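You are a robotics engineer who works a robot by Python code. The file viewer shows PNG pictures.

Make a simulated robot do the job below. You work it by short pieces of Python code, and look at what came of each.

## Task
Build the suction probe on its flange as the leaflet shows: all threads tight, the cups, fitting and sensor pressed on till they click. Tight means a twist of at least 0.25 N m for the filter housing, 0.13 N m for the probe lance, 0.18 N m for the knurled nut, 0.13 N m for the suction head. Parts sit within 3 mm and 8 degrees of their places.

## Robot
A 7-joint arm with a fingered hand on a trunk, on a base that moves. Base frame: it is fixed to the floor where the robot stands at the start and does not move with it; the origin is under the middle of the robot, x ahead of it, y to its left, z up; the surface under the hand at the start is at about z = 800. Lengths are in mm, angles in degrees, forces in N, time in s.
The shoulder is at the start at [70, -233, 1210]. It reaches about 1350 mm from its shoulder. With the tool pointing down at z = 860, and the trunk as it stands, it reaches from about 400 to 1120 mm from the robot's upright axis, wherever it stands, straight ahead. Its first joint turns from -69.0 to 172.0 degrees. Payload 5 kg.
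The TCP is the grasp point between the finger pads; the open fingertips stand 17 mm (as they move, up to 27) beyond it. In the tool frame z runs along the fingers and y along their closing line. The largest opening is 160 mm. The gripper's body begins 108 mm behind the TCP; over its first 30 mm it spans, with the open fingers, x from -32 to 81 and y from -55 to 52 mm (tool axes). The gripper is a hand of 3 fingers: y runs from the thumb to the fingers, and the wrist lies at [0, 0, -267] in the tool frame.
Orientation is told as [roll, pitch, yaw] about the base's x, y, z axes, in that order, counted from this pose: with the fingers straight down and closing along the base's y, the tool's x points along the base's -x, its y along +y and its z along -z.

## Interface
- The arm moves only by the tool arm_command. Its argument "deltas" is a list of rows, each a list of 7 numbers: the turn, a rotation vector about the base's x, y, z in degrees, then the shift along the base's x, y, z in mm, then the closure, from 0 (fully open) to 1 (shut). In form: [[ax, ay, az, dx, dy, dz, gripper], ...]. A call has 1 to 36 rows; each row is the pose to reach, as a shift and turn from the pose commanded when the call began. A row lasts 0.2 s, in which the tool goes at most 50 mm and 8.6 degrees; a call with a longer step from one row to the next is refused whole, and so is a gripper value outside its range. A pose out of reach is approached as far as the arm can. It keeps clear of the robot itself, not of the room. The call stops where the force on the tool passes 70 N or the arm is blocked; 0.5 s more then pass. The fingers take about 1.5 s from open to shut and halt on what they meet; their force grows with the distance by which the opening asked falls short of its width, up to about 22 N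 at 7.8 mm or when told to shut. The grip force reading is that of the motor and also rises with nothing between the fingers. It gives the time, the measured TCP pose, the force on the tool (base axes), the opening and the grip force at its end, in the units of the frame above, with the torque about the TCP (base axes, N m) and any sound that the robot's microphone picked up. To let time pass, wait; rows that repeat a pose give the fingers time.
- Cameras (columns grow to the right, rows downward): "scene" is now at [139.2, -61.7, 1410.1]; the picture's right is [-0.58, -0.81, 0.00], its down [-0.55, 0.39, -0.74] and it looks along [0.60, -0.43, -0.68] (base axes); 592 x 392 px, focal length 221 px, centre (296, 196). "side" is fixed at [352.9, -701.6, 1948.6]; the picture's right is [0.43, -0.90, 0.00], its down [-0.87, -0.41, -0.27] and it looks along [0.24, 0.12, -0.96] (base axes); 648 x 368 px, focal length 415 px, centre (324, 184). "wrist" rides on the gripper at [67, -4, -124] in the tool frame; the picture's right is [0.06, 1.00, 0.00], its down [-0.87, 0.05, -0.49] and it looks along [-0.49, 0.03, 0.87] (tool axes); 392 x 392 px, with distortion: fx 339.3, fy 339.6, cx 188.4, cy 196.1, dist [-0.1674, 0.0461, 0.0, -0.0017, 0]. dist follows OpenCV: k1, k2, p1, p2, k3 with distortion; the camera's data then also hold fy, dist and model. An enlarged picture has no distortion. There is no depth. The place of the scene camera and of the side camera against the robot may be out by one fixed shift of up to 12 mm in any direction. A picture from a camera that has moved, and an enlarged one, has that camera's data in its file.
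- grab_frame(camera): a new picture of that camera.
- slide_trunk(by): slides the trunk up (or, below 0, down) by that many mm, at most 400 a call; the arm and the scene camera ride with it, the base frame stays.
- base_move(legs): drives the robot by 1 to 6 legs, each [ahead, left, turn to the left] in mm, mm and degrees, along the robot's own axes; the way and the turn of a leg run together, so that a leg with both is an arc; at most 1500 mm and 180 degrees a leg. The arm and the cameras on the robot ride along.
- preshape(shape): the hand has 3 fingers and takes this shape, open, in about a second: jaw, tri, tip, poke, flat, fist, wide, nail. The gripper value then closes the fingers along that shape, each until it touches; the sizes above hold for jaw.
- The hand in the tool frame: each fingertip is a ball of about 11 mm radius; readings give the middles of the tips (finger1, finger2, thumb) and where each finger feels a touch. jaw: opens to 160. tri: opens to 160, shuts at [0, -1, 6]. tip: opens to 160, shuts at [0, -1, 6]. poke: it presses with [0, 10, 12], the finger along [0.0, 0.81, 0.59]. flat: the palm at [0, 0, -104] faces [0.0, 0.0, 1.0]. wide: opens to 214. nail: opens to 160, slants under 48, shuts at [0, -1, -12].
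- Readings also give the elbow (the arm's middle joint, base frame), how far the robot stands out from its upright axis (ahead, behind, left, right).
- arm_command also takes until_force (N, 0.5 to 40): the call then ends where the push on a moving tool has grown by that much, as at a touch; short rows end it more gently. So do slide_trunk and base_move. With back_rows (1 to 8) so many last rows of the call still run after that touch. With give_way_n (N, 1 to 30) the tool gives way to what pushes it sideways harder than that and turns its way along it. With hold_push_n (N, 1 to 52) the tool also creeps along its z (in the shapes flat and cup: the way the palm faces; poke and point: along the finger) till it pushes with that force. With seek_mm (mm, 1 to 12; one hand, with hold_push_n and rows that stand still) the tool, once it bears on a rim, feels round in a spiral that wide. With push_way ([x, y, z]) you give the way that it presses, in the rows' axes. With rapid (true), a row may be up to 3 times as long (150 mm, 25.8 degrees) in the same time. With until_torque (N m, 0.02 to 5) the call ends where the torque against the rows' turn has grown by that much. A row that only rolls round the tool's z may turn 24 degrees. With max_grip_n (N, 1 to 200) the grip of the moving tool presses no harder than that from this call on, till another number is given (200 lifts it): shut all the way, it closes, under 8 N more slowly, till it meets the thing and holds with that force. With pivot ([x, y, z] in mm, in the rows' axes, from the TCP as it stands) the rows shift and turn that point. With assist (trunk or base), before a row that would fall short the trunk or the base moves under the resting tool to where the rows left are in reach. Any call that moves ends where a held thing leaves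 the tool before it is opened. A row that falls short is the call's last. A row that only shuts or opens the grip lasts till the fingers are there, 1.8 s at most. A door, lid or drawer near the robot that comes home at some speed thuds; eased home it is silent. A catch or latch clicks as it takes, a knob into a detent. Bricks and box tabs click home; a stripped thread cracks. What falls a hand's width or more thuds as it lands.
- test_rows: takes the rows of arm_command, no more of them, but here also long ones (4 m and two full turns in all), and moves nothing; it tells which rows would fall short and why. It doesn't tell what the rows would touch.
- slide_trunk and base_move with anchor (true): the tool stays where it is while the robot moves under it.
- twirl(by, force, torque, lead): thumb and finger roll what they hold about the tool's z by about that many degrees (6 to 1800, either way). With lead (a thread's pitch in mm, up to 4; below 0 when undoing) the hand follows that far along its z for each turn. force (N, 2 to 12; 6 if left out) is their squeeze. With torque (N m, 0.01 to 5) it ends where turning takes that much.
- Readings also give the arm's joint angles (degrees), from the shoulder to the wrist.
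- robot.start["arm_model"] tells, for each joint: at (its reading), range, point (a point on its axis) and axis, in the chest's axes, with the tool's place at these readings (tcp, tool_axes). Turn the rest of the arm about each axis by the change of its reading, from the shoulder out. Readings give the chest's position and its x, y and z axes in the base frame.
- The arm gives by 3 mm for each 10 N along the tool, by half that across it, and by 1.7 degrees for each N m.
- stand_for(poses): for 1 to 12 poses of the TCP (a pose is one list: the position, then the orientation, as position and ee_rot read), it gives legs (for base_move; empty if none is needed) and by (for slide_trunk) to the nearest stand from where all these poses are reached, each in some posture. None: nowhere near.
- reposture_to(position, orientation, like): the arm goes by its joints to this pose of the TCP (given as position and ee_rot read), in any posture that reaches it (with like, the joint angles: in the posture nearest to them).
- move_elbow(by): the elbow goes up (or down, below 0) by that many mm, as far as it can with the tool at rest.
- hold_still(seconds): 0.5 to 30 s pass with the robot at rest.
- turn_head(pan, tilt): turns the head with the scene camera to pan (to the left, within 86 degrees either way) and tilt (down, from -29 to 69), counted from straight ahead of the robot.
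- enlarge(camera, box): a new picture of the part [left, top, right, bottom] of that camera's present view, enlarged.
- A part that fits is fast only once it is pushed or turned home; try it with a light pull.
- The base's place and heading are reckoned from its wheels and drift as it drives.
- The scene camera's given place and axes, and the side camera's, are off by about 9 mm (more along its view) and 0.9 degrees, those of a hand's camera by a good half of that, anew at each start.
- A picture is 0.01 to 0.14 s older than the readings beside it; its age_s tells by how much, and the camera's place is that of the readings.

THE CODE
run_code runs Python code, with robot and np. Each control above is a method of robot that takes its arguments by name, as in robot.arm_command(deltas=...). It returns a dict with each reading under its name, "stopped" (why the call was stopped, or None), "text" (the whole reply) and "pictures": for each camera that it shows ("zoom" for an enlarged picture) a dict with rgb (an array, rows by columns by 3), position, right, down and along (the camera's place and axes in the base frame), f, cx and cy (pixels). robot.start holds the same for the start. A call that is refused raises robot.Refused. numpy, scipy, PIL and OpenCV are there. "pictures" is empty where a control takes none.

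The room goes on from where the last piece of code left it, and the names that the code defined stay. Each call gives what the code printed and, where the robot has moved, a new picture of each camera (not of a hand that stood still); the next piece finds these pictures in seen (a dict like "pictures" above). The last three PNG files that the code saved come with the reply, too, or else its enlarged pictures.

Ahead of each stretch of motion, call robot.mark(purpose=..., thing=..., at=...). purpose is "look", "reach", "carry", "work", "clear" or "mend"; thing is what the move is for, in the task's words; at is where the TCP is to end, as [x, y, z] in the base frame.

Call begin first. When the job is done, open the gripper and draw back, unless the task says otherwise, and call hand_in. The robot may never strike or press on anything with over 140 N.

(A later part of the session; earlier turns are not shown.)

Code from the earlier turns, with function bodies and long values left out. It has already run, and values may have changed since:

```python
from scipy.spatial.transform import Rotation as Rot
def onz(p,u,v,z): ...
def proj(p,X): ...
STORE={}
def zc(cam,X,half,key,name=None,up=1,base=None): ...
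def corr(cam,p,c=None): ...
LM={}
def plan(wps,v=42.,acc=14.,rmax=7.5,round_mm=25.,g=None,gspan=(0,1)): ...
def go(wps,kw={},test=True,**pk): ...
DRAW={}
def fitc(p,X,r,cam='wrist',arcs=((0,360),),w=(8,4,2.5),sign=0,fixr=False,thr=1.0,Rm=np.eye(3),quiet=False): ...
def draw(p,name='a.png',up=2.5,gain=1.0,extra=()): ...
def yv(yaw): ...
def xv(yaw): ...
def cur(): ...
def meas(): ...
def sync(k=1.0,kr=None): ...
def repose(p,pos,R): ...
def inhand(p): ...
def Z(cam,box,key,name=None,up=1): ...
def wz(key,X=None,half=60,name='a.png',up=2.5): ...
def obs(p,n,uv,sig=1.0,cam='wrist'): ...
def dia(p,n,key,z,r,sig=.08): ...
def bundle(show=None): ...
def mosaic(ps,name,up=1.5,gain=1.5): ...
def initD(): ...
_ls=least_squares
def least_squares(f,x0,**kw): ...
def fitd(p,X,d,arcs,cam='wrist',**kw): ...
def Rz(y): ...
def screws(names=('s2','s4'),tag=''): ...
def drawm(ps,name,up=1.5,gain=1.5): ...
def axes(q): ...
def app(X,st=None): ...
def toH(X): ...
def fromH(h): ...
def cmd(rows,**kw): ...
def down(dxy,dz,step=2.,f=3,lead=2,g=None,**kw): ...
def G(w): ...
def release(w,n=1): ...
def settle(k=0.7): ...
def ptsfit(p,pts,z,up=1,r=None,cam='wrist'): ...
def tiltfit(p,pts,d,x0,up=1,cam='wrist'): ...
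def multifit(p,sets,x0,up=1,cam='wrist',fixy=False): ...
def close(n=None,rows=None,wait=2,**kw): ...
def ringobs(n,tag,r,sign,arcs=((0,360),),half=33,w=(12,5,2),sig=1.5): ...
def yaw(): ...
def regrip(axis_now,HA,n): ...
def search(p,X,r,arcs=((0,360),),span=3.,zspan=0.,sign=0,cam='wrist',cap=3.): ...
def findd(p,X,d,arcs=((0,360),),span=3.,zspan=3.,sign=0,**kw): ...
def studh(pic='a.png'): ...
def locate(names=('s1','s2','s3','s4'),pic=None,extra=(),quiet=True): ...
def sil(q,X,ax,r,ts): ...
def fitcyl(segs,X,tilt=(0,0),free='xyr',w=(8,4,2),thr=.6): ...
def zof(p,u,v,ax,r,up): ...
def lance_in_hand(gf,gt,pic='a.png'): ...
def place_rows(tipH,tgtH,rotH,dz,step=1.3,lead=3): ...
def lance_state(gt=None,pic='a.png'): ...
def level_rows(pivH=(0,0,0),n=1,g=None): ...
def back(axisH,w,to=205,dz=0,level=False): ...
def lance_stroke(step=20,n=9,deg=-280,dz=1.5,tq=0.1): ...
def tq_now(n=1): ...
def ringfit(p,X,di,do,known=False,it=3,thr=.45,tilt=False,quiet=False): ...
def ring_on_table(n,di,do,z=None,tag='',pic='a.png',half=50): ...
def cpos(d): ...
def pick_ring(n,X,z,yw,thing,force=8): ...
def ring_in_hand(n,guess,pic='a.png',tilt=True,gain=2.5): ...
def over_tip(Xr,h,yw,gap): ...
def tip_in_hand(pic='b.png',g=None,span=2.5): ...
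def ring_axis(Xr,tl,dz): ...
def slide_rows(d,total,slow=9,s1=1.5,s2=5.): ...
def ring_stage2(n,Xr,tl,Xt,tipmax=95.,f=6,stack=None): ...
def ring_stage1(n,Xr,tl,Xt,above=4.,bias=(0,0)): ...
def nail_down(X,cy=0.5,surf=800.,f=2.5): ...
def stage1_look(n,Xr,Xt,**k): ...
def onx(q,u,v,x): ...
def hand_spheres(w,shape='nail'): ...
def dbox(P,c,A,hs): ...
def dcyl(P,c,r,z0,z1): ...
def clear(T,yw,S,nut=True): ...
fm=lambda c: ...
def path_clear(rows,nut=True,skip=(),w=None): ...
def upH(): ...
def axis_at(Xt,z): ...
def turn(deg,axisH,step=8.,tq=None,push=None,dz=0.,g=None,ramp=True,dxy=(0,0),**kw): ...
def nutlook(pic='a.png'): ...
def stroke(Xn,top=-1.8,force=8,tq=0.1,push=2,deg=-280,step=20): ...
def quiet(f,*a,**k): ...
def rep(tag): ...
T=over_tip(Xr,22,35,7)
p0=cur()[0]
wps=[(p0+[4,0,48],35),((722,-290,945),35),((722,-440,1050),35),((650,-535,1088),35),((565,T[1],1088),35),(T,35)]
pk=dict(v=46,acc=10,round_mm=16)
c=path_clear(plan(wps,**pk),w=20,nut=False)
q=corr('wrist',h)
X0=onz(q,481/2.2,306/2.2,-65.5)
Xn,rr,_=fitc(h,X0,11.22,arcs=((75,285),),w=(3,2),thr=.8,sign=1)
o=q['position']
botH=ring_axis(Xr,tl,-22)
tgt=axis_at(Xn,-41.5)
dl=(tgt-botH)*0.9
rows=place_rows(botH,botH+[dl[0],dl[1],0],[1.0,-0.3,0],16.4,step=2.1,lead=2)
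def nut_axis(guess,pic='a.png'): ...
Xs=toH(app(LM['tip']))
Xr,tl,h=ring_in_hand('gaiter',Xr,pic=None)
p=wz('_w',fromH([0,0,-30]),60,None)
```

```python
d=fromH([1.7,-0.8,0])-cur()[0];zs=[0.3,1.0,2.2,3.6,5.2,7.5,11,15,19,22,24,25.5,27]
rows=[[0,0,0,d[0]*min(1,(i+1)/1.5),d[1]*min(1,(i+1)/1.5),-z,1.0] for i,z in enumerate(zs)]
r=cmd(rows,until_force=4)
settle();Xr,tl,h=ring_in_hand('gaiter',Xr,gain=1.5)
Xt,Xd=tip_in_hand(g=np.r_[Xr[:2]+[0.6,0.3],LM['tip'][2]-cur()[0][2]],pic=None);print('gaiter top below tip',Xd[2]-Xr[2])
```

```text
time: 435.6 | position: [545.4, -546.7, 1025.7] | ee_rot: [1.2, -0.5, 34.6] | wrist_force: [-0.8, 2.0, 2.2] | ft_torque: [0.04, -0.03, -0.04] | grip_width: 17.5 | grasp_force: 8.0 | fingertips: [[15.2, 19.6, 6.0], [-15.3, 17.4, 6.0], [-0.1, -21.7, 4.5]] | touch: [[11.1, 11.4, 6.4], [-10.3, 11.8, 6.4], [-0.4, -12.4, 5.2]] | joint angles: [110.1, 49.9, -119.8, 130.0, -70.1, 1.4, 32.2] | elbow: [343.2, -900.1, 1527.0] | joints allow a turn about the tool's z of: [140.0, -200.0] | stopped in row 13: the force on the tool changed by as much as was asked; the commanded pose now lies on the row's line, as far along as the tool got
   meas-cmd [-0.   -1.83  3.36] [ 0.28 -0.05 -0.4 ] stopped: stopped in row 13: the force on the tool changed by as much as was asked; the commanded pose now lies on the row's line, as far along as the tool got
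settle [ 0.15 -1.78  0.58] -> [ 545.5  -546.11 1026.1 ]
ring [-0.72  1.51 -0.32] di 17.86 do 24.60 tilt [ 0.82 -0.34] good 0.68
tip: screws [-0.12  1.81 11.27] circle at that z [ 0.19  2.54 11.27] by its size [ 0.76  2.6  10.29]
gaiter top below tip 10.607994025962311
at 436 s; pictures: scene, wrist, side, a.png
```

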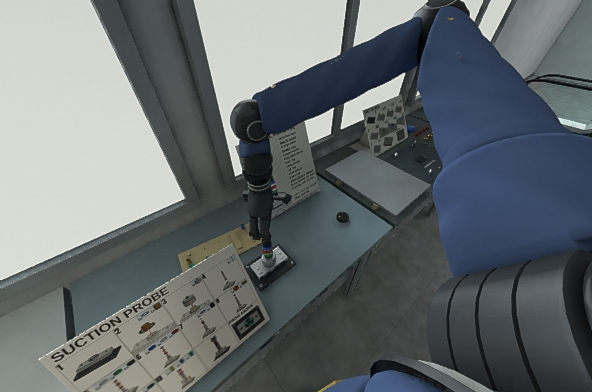

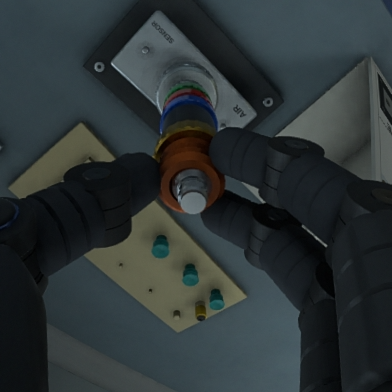

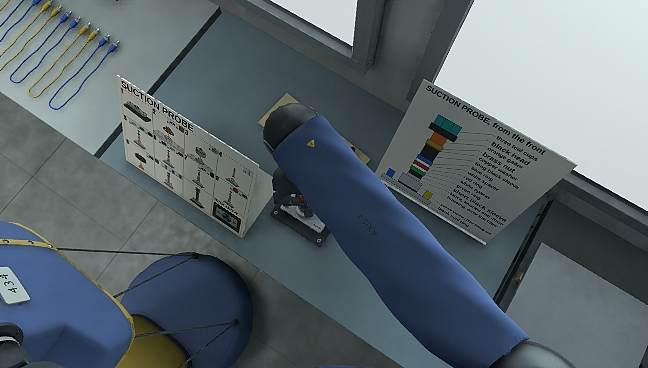

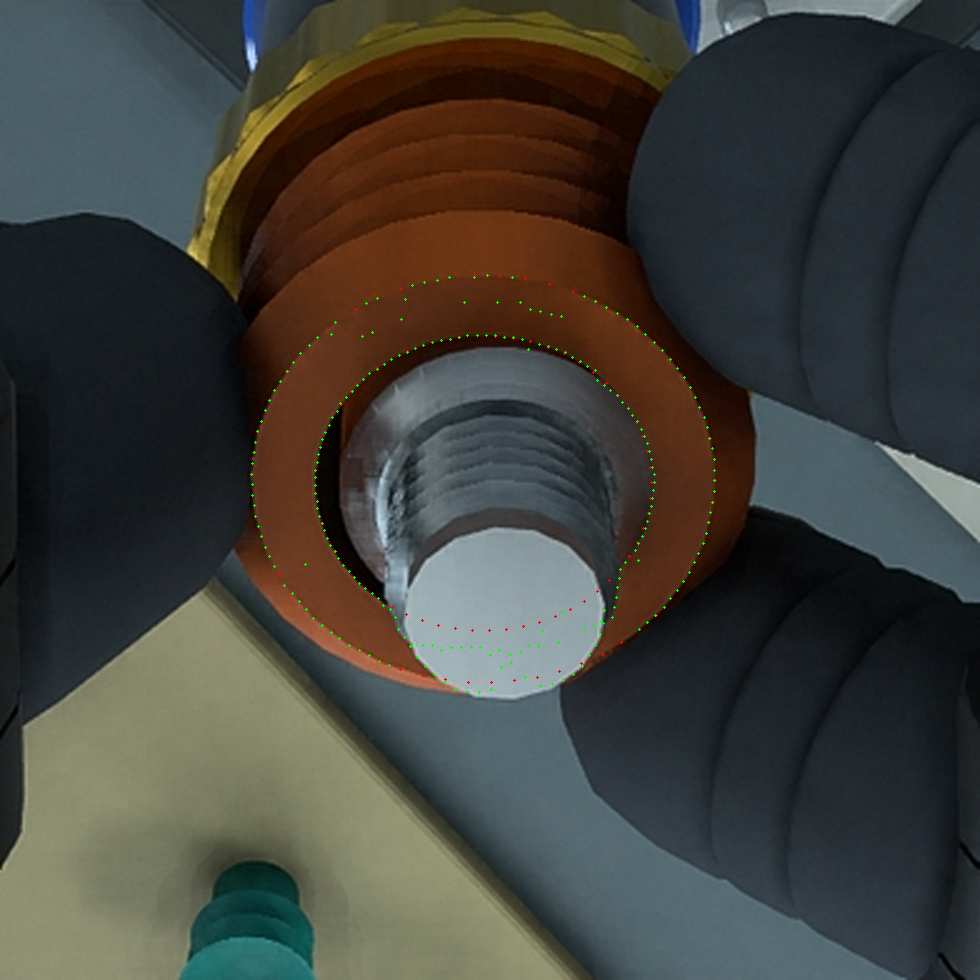

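```python
robot.mark(purpose='clear',thing='orange gaiter',at=cur()[0].tolist())
r=cmd(release(44))
settle();Xr,tl,h=ring_in_hand('gaiter',Xr-[0,0,1],gain=1.5)
Xt,Xd=tip_in_hand(g=np.r_[Xt[:2],LM['tip'][2]-cur()[0][2]],pic=None);print('gaiter top below tip',Xd[2]-Xr[2])
p=zc('scene',LM['boss']+[0,0,160],14,'_s',None);draw(p,'b.png',1.6,1.6)
p=zc('scene',LM['head'],10,'_s',None);draw(p,'c.png',1.4,2.2)
```

```text
time: 436.7 | position: [544.3, -547.5, 1026.5] | ee_rot: [1.2, -0.5, 34.6] | wrist_force: [1.0, 0.1, -0.2] | mean force: [-0.32, 0.65, 1.2] | ft_torque: [0.02, 0.0, -0.02] | grip_width: 42.6 | grasp_force: 0.0 | fingertips: [[14.7, 32.3, 5.9], [-14.9, 31.4, 5.8], [0.0, -33.8, 4.7]] | joint angles: [110.0, 49.9, -119.8, 130.0, -70.1, 1.3, 32.2] | elbow: [343.2, -900.1, 1527.0] | joints allow a turn about the tool's z of: [140.0, -200.0]
   meas-cmd [-1.2  -1.39  0.4 ] [ 0.28 -0.05 -0.4 ] stopped: None
settle [-0.56 -1.28 -0.11] -> [ 545.11 -547.01 1026.02]
ring [-0.87  2.22  0.27] di 17.86 do 24.60 tilt [ 0.08 -0.08] good 0.67
tip: screws [ 0.19  2.54 11.35] circle at that z [ 0.65  3.18 11.35] by its size [ 0.86  3.2  11.01]
gaiter top below tip 10.739779759930704
at 437 s; pictures: scene, wrist, side, a.png, b.png, c.png
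```

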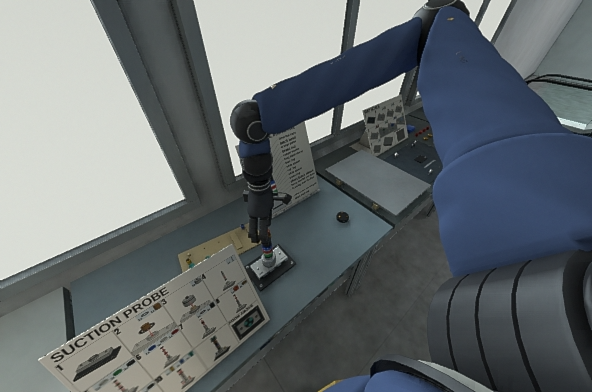

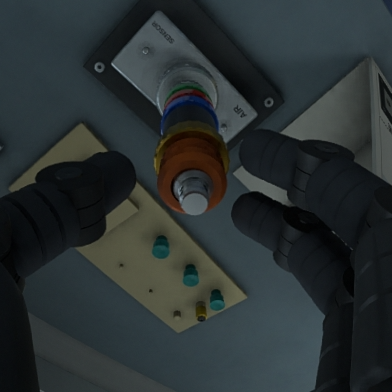

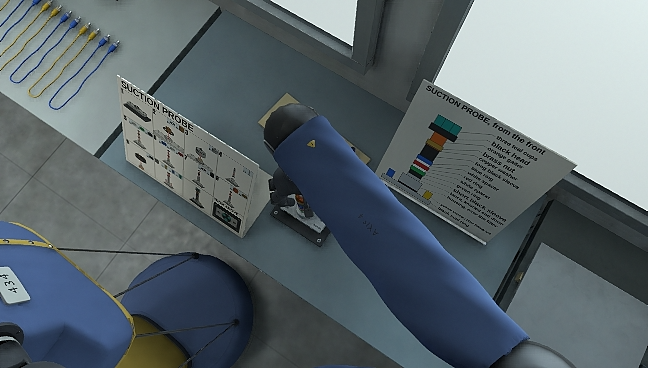

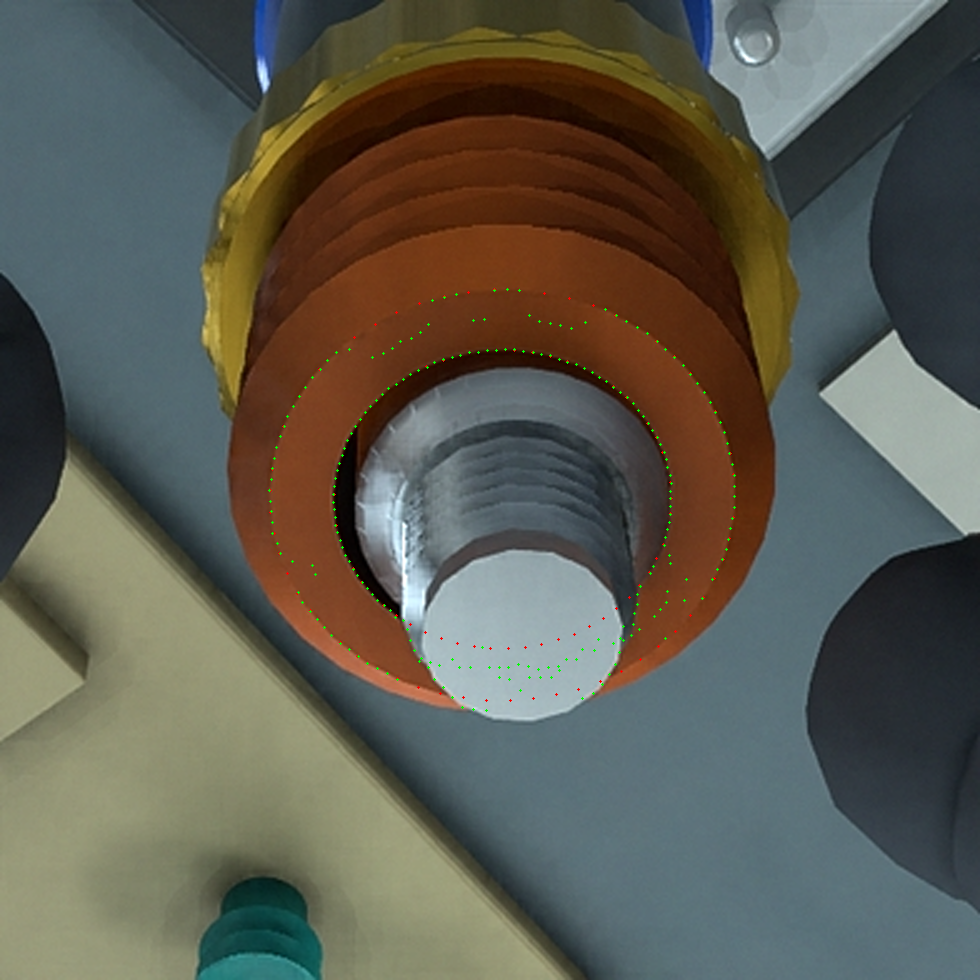

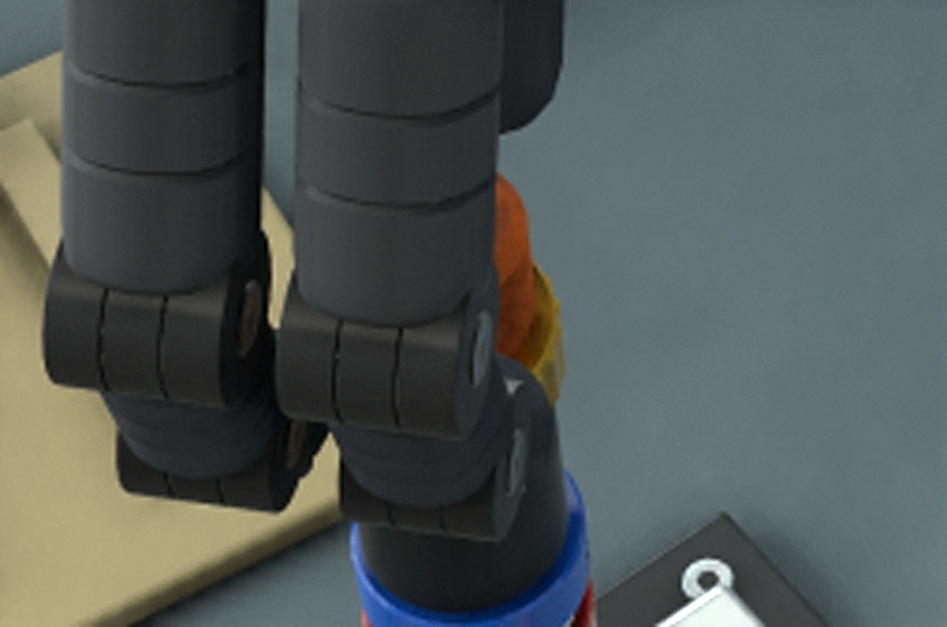

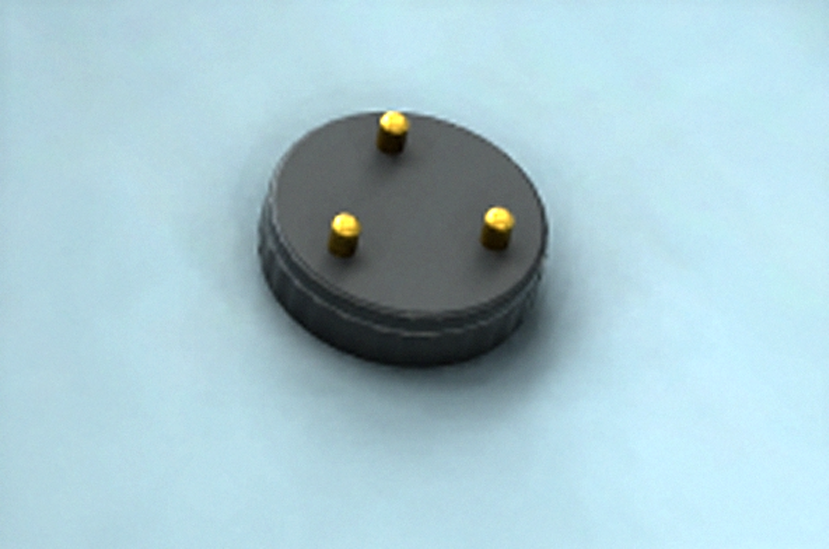

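```python
yw=120;T=LM['head']-1.3*yv(yw);T[2]=872;p0=cur()[0]
wps=[(p0+[0,0,42],38),((535,-620,1065),55),((495,-860,940),102),((483,-935,895),117),(T,yw)]
pk=dict(v=44,acc=11,rmax=8.2,round_mm=14,g=G(78),gspan=(.3,.9))
rows=plan(wps,**pk);print(len(rows))
robot.mark(purpose='reach',thing='suction head',at=T.tolist())
r=go(wps,**pk)
settle()
p=wz('head',LM['head'],75,None);draw(p,'a.png',2.4,2.2)
ps=zc('scene',LM['boss']+[0,0,150],18,'_s',None);draw(ps,'b.png',1.8,1.6)
```

```text
15
time: 440.1 | position: [481.5, -944.6, 871.4] | ee_rot: [0.2, -0.3, 119.8] | wrist_force: [-0.4, -0.1, 0.6] | ft_torque: [0.0, 0.02, -0.01] | grip_width: 77.5 | grasp_force: 0.1 | fingertips: [[15.2, 48.7, 5.2], [-15.6, 48.8, 6.1], [0.1, -50.8, 6.0]] | joint angles: [101.2, 78.5, -125.7, 102.0, -65.7, -3.0, -107.7] | elbow: [97.2, -994.1, 1417.2] | joints allow a turn about the tool's z of: [280.0, -60.0]
   meas-cmd [-0.98 -0.67 -0.6 ] [ 0.16  0.32 -0.2 ] stopped: None
settle [-0.57 -0.2  -0.46] -> [ 482.08 -944.07  871.68]
at 440 s; pictures: scene, wrist, side, a.png, b.png
```

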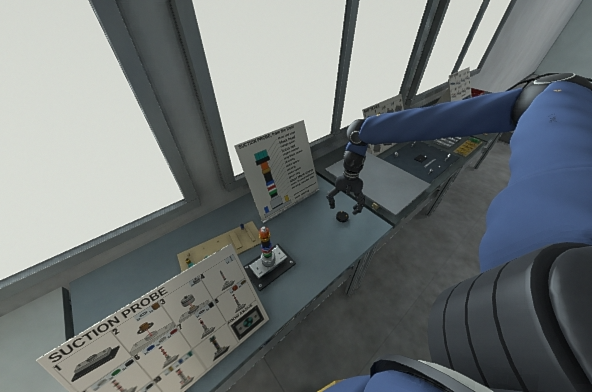

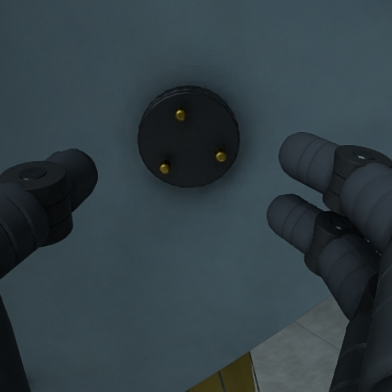

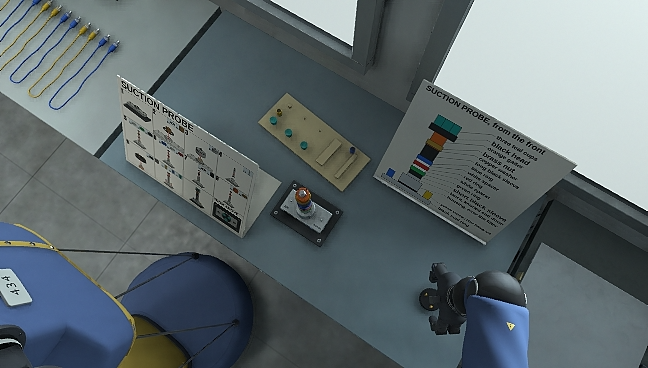

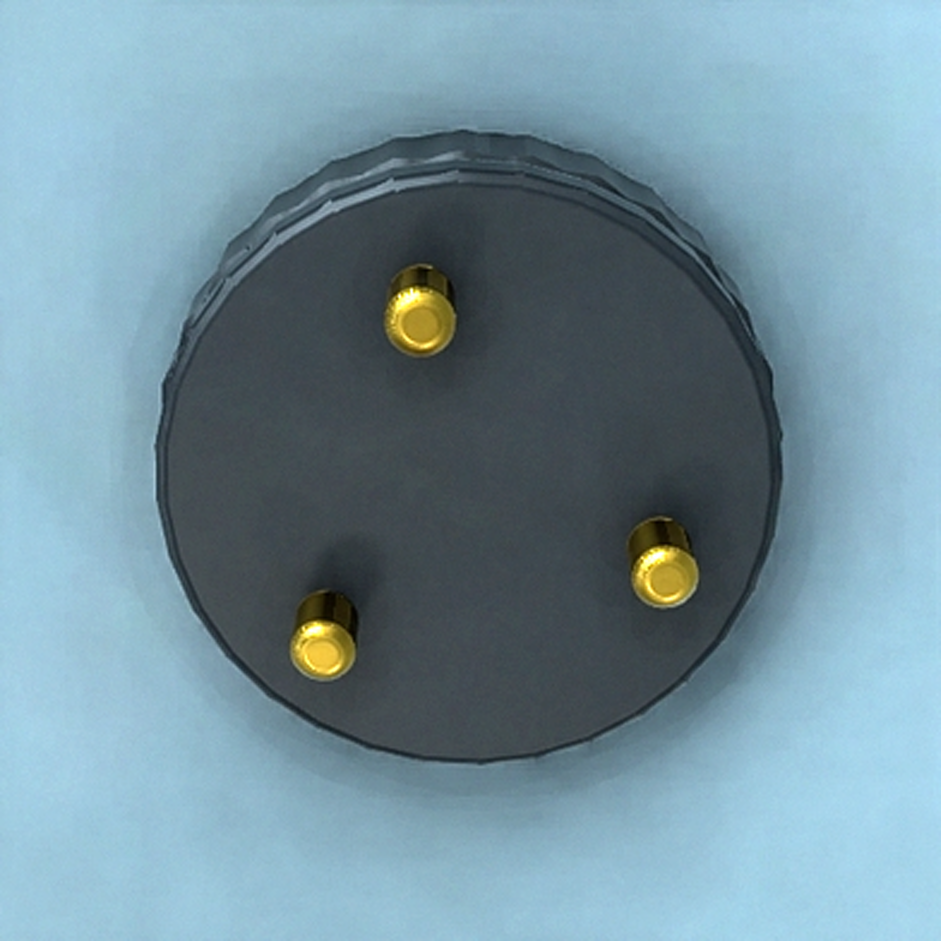

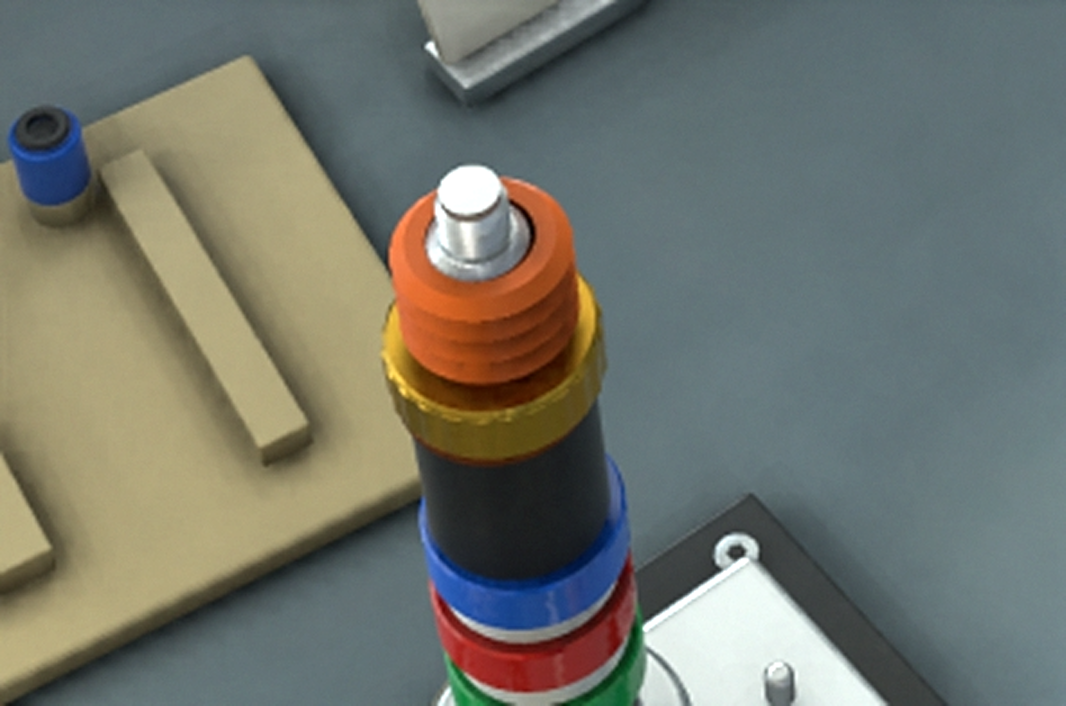

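```python
q=corr('wrist',p);o=q['position'];a0=yaw()
Xh=onz(q,469/2.4,468/2.4,816);Xh,rh,_=fitc(p,Xh,28.5,w=(8,3,2),thr=.3)
pins_uv=[]
for u,v in ((421,324),(664,580),(322,656)):
    P0=onz(q,u/2.4,v/2.4,824);P,rp,uv=fitc(p,P0,1.7,w=(2.5,1.5),thr=.3);pins_uv.append(uv)
for zt in (822,823,824,825,826):
    P=np.array([onz(q,*uv,zt) for uv in pins_uv]);c=P.mean(0);print(zt,c,np.linalg.norm(P-c,axis=1))
for zt in (814,815,816,817,818):
    k=(zt-o[2])/(816-o[2]);print(zt,o+(Xh-o)*k,2*rh*k)
Xb=Xh.copy();Xb[2]=800.8;Xb,rb,_=fitc(p,Xb,rh+1,arcs=((a0+140,a0+220),),w=(8,4),fixr=True,thr=.5)
draw(p,'a.png',2.4,2.2)
ps=STORE['_s']
pd=zc('side',LM['head'],14,'_d',None);draw(pd,'b.png',1.5,2)
```

```text
circle [ 481.28 -944.35  816.  ] d=57.47 n 120 med res 0.24
circle [ 494.23 -956.51  824.  ] d=3.94 n 120 med res 0.18
circle [ 463.53 -949.31  824.  ] d=3.66 n 120 med res 0.24
circle [ 485.06 -925.97  824.  ] d=3.96 n 120 med res 0.28
822 [ 480.51 -943.29  822.  ] [18.51 18.44 18.64]
823 [ 480.72 -943.61  823.  ] [18.41 18.33 18.53]
824 [ 480.94 -943.93  824.  ] [18.3  18.23 18.43]
825 [ 481.16 -944.26  825.  ] [18.2  18.12 18.32]
826 [ 481.37 -944.58  826.  ] [18.09 18.01 18.21]
814 [ 480.87 -943.74  814.  ] 58.11325990153754
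815 [ 481.07 -944.05  815.  ] 57.793808262591604
816 [ 481.28 -944.35  816.  ] 57.47435662364568
817 [ 481.48 -944.66  817.  ] 57.154904984699755
818 [ 481.69 -944.97  818.  ] 56.83545334575383
circle [ 480.62 -943.5   800.8 ] d=59.47 n 27 med res 0.15
at 440 s; pictures: a.png, b.png
```

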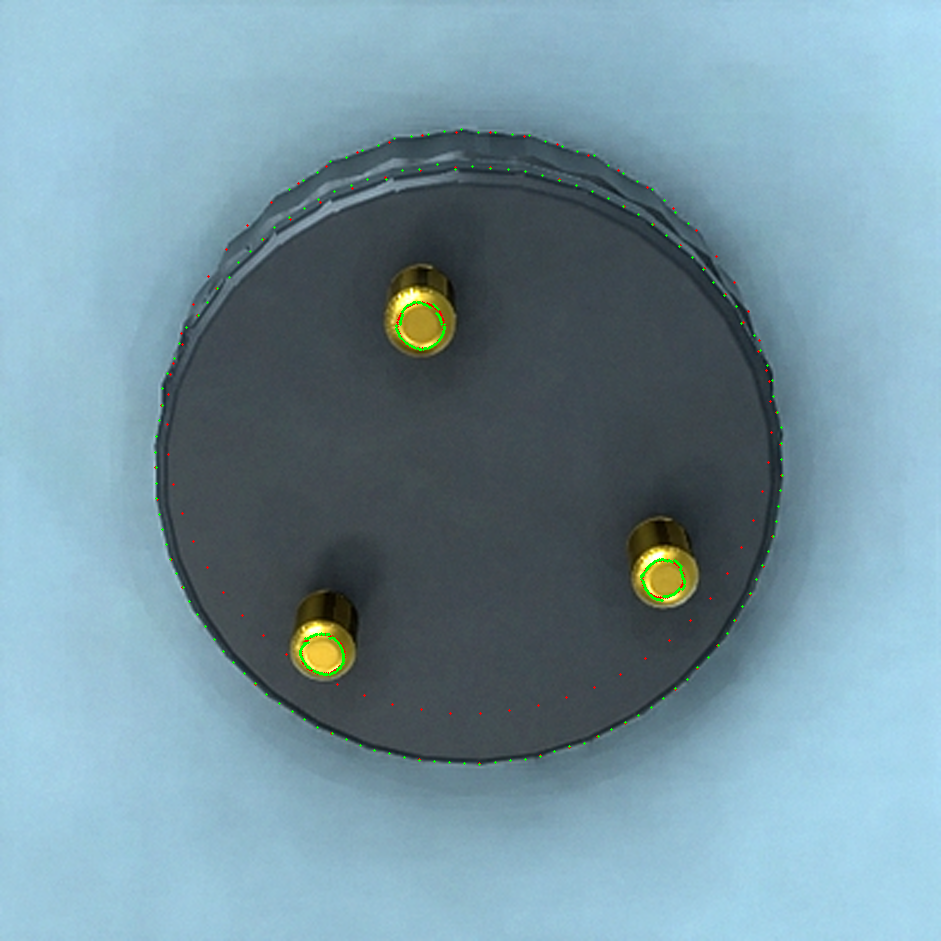

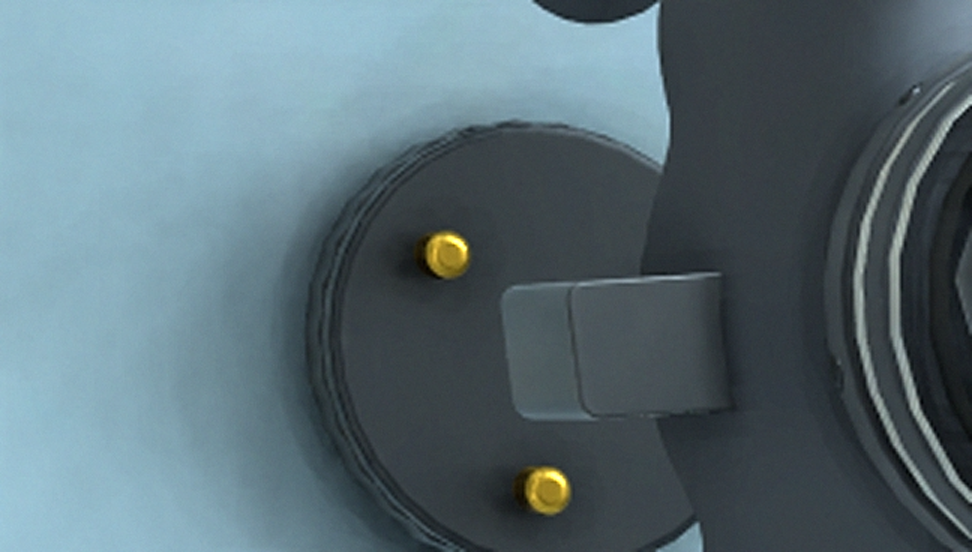

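```python
X=np.array([481.1,-944.1,815.5])
T=X-1.2*yv(yaw());T[2]=818.6
r=close(9,plan([(T,yaw())],v=16,acc=7,g=G(68)),wait=3)
def pins_fit(h,guess,rp=1.55):
    q=corr('wrist',h);out=[]
    for g in guess:
        P=search(h,g,3.0,span=3.,cap=3.);P,r_,uv=fitc(h,P,3.0,w=(3,2),thr=.5,quiet=True);out.append((P,2*r_))
    return out
p=wz('_h',fromH([0,1,-2]),90,None);h=inhand(p);draw(h,'a.png',2.4,2.0)
```

```text
time: 442.7 | position: [482.1, -943.4, 817.8] | ee_rot: [0.2, -0.2, 119.7] | wrist_force: [0.0, 0.3, -0.2] | mean force: [0.11, 0.15, 0.83] | ft_torque: [-0.03, 0.02, 0.0] | grip_width: 50.2 | grasp_force: 9.0 | fingertips: [[16.1, 36.1, 5.9], [-15.2, 35.6, 6.8], [-0.4, -35.8, 4.8]] | touch: [[10.8, 27.0, 5.6], [-13.5, 29.6, 7.7], [0.9, -27.0, 5.3]] | joint angles: [90.9, 76.9, -120.5, 99.2, -61.0, -4.6, -108.7] | elbow: [113.9, -991.4, 1397.5] | joints allow a turn about the tool's z of: [280.0, -60.0]
   meas-cmd [-0.04  0.1  -0.8 ] [ 0.07  0.27 -0.3 ] stopped: None
at 443 s; pictures: scene, wrist, side, a.png
```

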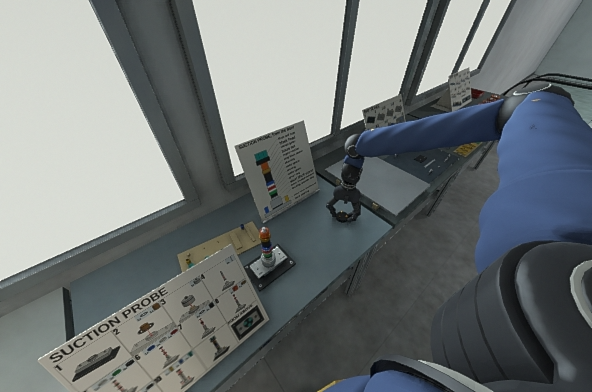

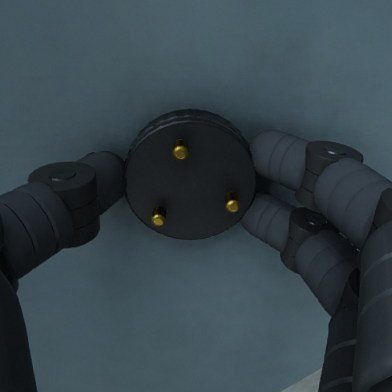

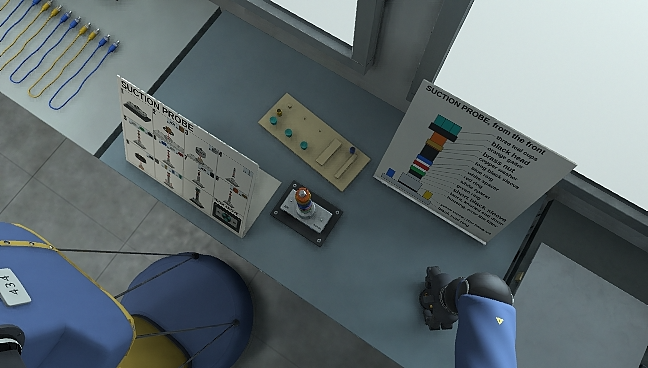

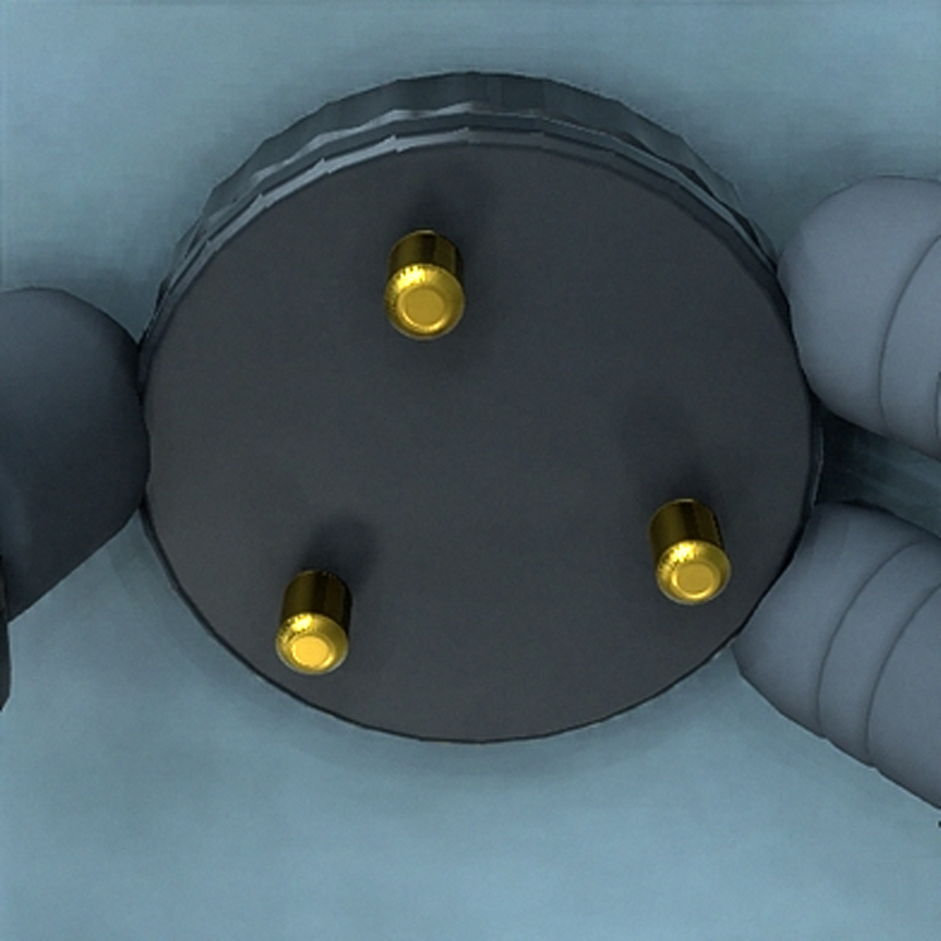

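```python
q=corr('wrist',h)
def pin_tops(h,P0s,span=1.0):
    uvs=[]
    for P0 in P0s:
        P=search(h,P0,1.5,span=span,cap=6.);P,rp,uv=fitc(h,P,1.5,w=(1.5,1.2),thr=.3,fixr=True,quiet=True);uvs.append(uv)
    return uvs
uv2=pin_tops(h,[onz(q,u/2.4,v/2.4,6.5) for u,v in ((424,305),(692,580),(311,651))],span=.3)
ph=STORE['head'];qh=corr('wrist',ph)
uv1=pin_tops(ph,[onz(qh,u/2.4,v/2.4,824.5) for u,v in ((421,324),(664,580),(322,656))],span=.3)
zt_now=817.9
for zt in (822,823,824,825,826,827):
    P=np.array([onz(qh,*uv,zt) for uv in uv1]);c=P.mean(0);P2=np.array([onz(q,*uv,zt-zt_now) for uv in uv2]);c2=P2.mean(0)
    print(zt,np.linalg.norm(P-c,axis=1),c2,np.linalg.norm(P2-c2,axis=1))
Xf,rf,_=fitc(h,onz(q,480/2.4,430/2.4,-2.5),28,arcs=((-60,60),(130,230)),w=(5,2),thr=.2)
draw(h,'a.png',2.4,2.0)
```

```text
822 [18.88 18.57 18.94] [1.15 1.62 4.1 ] [18.86 18.94 18.57]
823 [18.77 18.46 18.83] [0.59 1.57 5.1 ] [18.7  18.78 18.42]
824 [18.66 18.36 18.72] [0.03 1.53 6.1 ] [18.55 18.62 18.26]
825 [18.55 18.25 18.62] [-0.53  1.49  7.1 ] [18.39 18.47 18.11]
826 [18.44 18.14 18.51] [-1.09  1.44  8.1 ] [18.23 18.31 17.95]
827 [18.33 18.04 18.4 ] [-1.66  1.4   9.1 ] [18.07 18.15 17.8 ]
circle [-3.35  2.65 -2.5 ] d=55.85 n 73 med res 0.72
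at 443 s; pictures: a.png
```

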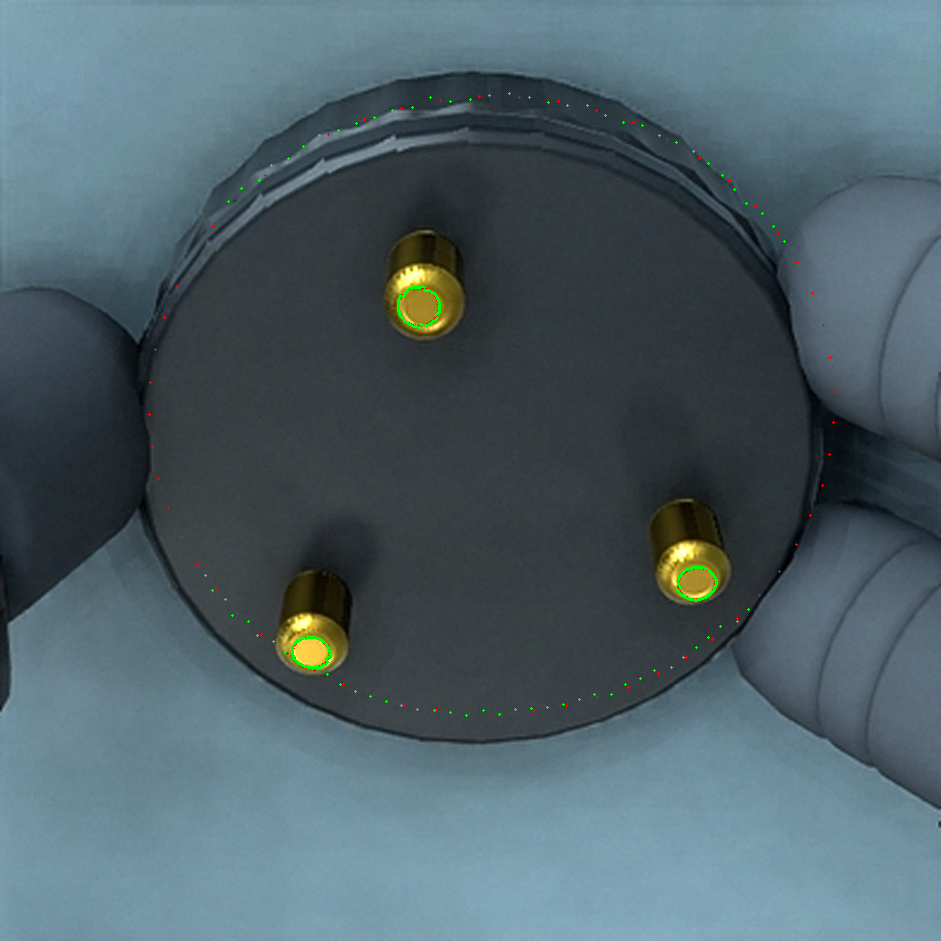

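```python
uv2=[(u/2.4,v/2.4) for u,v in ((424,305),(692,580),(311,651))];uv1=[(u/2.4,v/2.4) for u,v in ((421,324),(664,580),(322,656))]
for zt in (823,824,825,826):
    P=np.array([onz(qh,*uv,zt) for uv in uv1]);c=P.mean(0);P2=np.array([onz(q,*uv,zt-zt_now) for uv in uv2]);c2=P2.mean(0)
    print(zt,np.linalg.norm(P-c,axis=1),c2,np.linalg.norm(P2-c2,axis=1))
for zf in (-3,-2,-1):
    A=np.array([onz(q,480/2.4,144/2.4,zf),onz(q,480/2.4,739/2.4,zf)]);c=A.mean(0);c[1]=1.5
    Xf,rf,_=fitc(h,c,np.linalg.norm(A[0]-A[1])/2,arcs=((-45,45),(135,235)),w=(1.5,1.2),thr=.2)
draw(h,'a.png',2.4,2.0)
```

```text
823 [18.6  18.43 18.69] [0.36 1.56 5.1 ] [18.55 18.35 18.45]
824 [18.49 18.32 18.58] [-0.2   1.51  6.1 ] [18.39 18.19 18.3 ]
825 [18.39 18.21 18.47] [-0.75  1.47  7.1 ] [18.24 18.04 18.15]
826 [18.28 18.11 18.36] [-1.31  1.43  8.1 ] [18.08 17.88 17.99]
circle [ 0.08  1.43 -3.  ] d=55.26 n 64 med res 0.12
circle [-0.45  1.42 -2.  ] d=54.85 n 64 med res 0.13
circle [-0.97  1.42 -1.  ] d=54.43 n 64 med res 0.12
at 443 s; pictures: a.png
```

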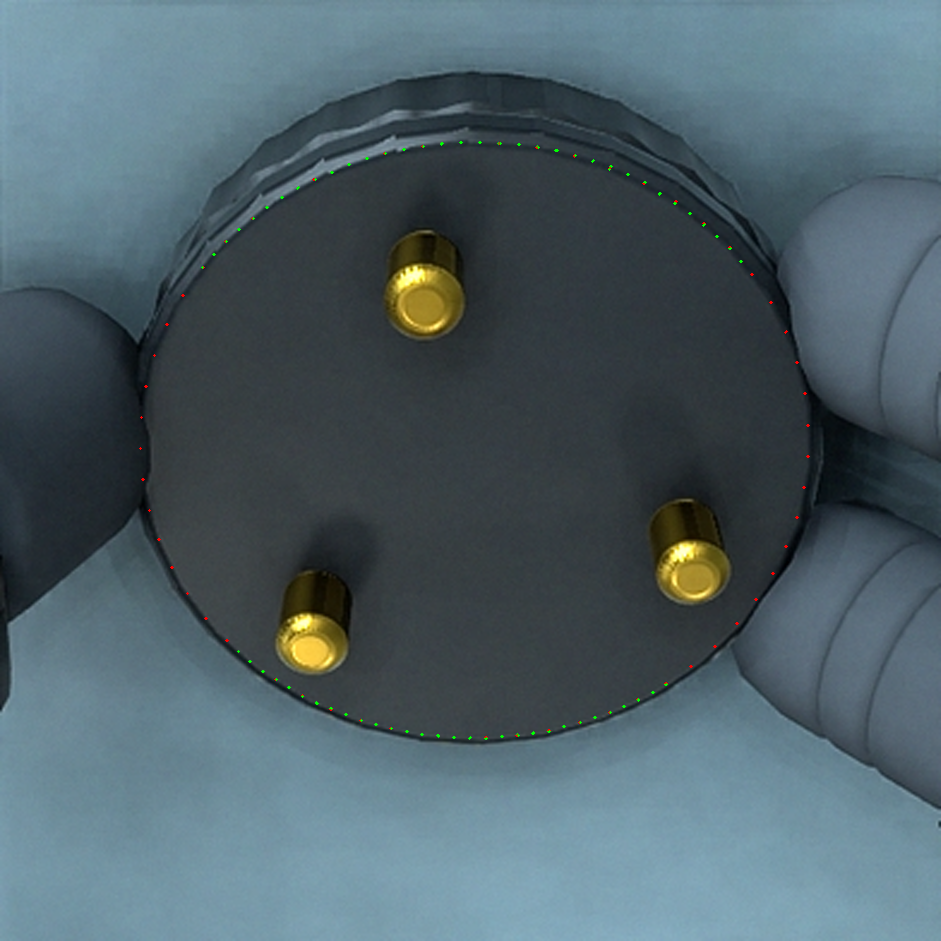

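```python
Xh=np.array([-0.25,1.45,-2.3]);HH=15.6
T=over_tip(Xh,HH,205,35);p0=cur()[0]
wps=[(p0+[0,0,50],125),((500,-800,1020),160),((530,-640,1105),190),((543,-552,1108),204),(T,205)]
pk=dict(v=46,acc=10,rmax=8.2,round_mm=16)
robot.mark(purpose='carry',thing='suction head',at=(T-[0,0,36]).tolist())
r=go(wps,**pk)
settle();locate();Xs=toH(app(LM['tip']));print('tip by screws',Xs)
p=wz('_w',fromH([0,0,-85]),50,None);hn=inhand(p);draw(hn,'a.png',2.4,1.6)
p=wz('_h',fromH([0,1,-2]),90,None);h=inhand(p);q=corr('wrist',h)
Xf,rf,_=fitc(h,Xh,27.48,arcs=((-45,45),(135,235)),w=(2.5,1.2),thr=.2);draw(h,'b.png',2.4,2.0)
```

```text
time: 446.3 | position: [544.6, -541.8, 1091.4] | ee_rot: [0.2, -0.2, -155.4] | wrist_force: [0.1, -1.2, -0.7] | ft_torque: [0.03, 0.02, 0.0] | grip_width: 48.8 | grasp_force: 9.2 | fingertips: [[16.1, 36.1, 5.9], [-14.3, 35.8, 7.3], [-0.4, -35.8, 4.8]] | touch: [[11.8, 27.9, 6.1], [-13.2, 27.9, 7.5], [0.3, -27.0, 5.5]] | joint angles: [117.1, 48.6, -119.2, 131.9, -72.8, 7.5, -134.9] | elbow: [338.9, -887.5, 1583.3] | joints allow a turn about the tool's z of: [300.0, -30.0]
   meas-cmd [1.47 1.47 1.13] [-0.27  0.1  -0.4 ] stopped: None
settle [1.32 2.14 1.16] -> [ 544.05 -541.78 1091.08]
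station [ 1.75  0.52 -0.37 -0.02  0.04  0.15] ['s2', 's3'] res 1.388525907221947
tip by screws [  1.01   0.44 -54.31]
circle [-0.31  1.47 -2.3 ] d=55.60 n 64 med res 0.05
at 446 s; pictures: scene, wrist, side, a.png, b.png
```

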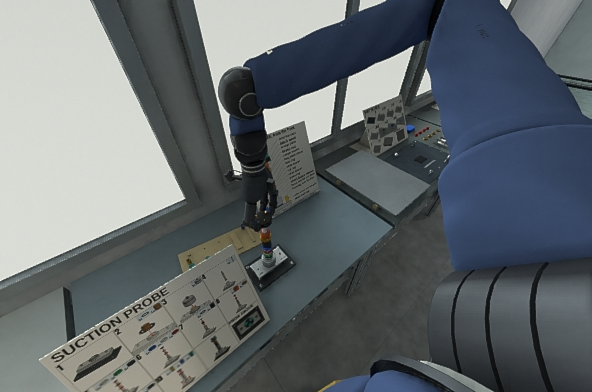

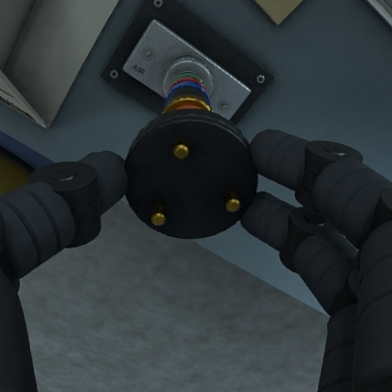

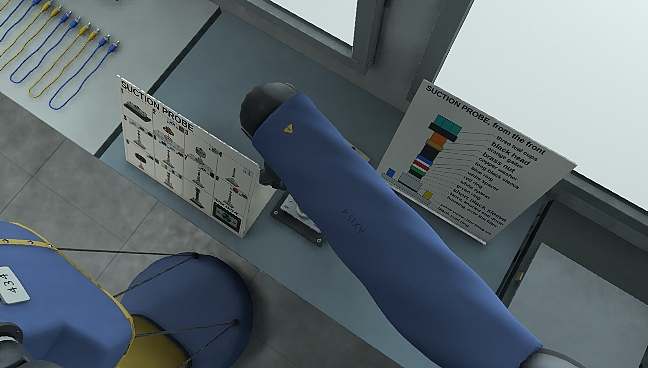

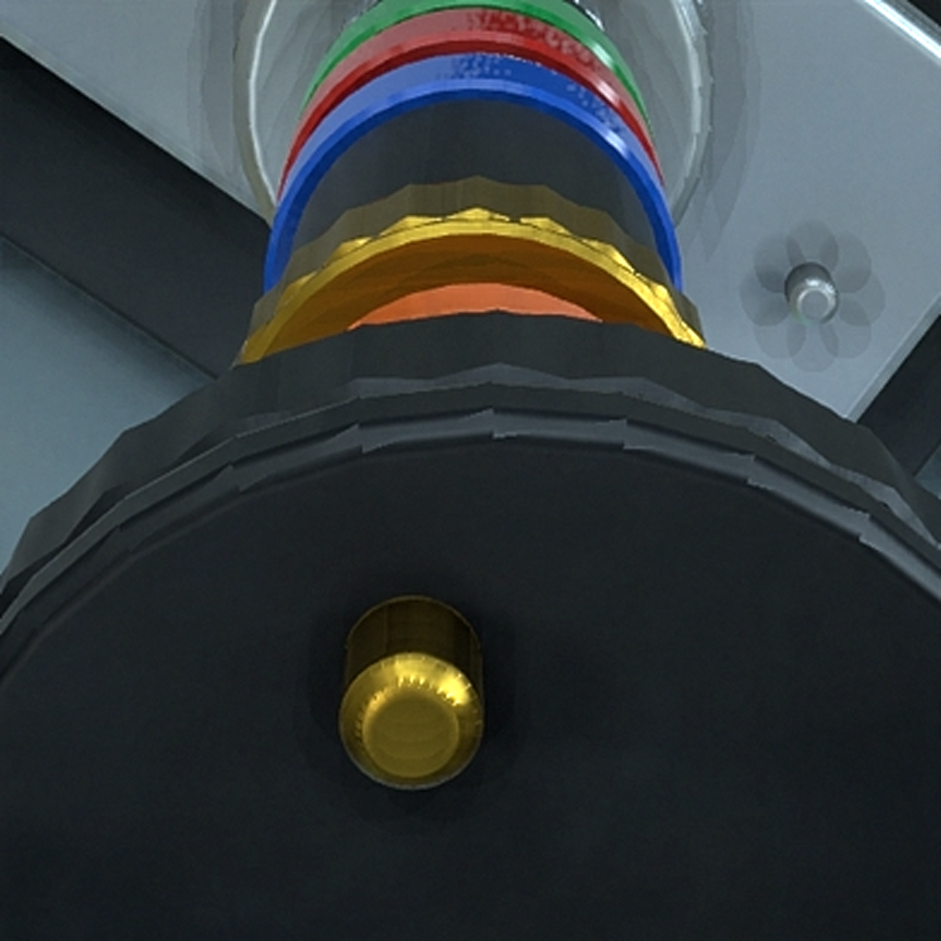

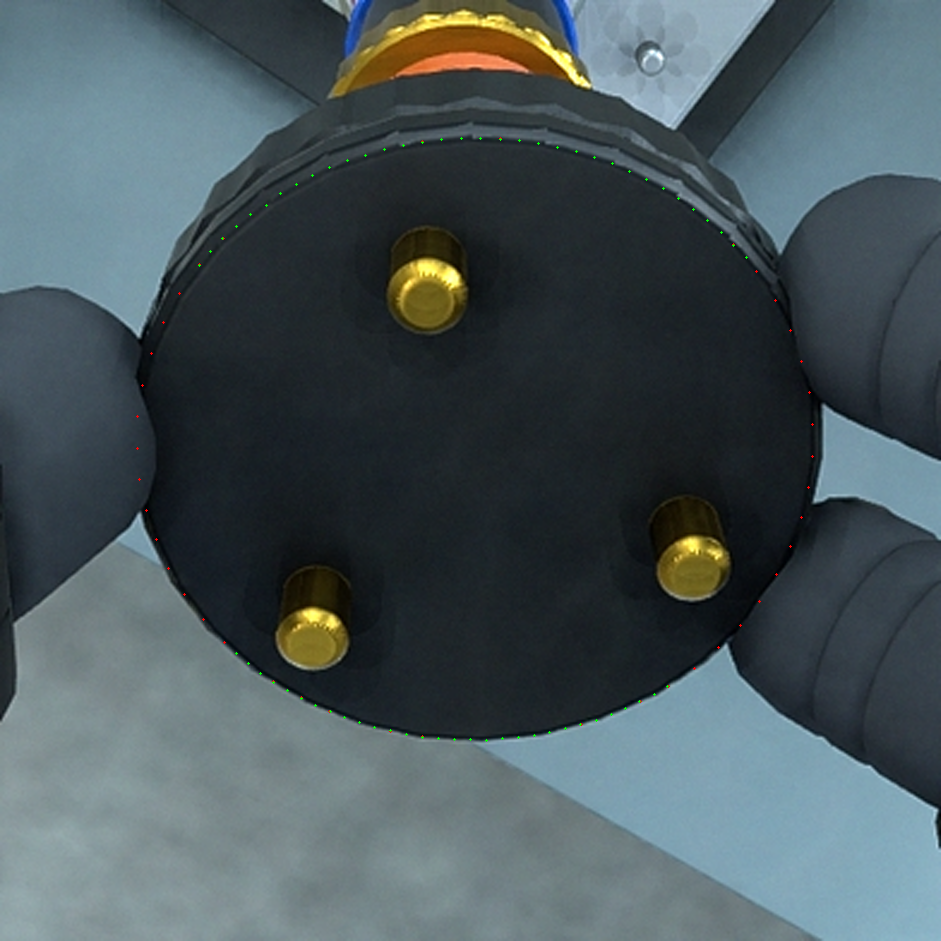

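```python
def head_pose(q,uvs,rp=18.3,c0=(0,1.5,6.1)):
    P=np.array([onz(q,*uv,c0[2]) for uv in uvs]);c=P.mean(0);an=np.arctan2(P[:,1]-c[1],P[:,0]-c[0]);k=np.round(((an-an[0])%(2*np.pi))/(2*np.pi/3))
    def f(x):
        R_=Rot.from_rotvec(np.radians([-x[4],x[3],0])).as_matrix();a=an[0]+x[5]+k*2*np.pi/3
        return (proj(q,x[:3]+np.c_[rp*np.cos(a),rp*np.sin(a),0*a]@R_.T)-np.array(uvs)).ravel()
    s=_ls(f,np.r_[c,0,0,0]);return s.x
print(head_pose(corr('wrist',h),uv2))
uv3=[(u/2.4,v/2.4) for u,v in ((428,298),(694,575),(313,646))];print(head_pose(corr('wrist',h),uv3))
qn=corr('wrist',hn);zn=Xs[2]-35.5
pts=[onz(qn,u/2.4,v/2.4,zn) for u,v in ((475,235),(300,325),(380,255),(580,260),(650,318))]
s=_ls(lambda x:[np.hypot(P[0]-x[0],P[1]-x[1])-17.21 for P in pts],[1,0]);print(s.x,s.fun)
Xn,rr,_=fitc(hn,np.r_[s.x,zn],17.21,arcs=((125,240),),w=(2,1.5),thr=.5,fixr=True,sign=1)
Xn2,rr,_=fitc(hn,Xn,17.21,arcs=((125,240),),w=(2,1.5),thr=.5,sign=1)
draw(hn,'a.png',2.4,1.6);print(upH()*100)
```

```text
[ 0.33  1.55  5.09 -1.74 -0.19  0.  ]
[ 0.01  1.75  4.68 -2.48 -0.01  0.01]
[1.82 0.67] [ 0.29 -0.49  0.26  0.09 -0.41]
circle [  1.51   0.53 -89.81] d=34.42 n 38 med res 0.03
circle [  1.43   0.49 -89.81] d=34.38 n 38 med res 0.03
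[  0.47   0.55 100.  ]
at 446 s; pictures: a.png
```

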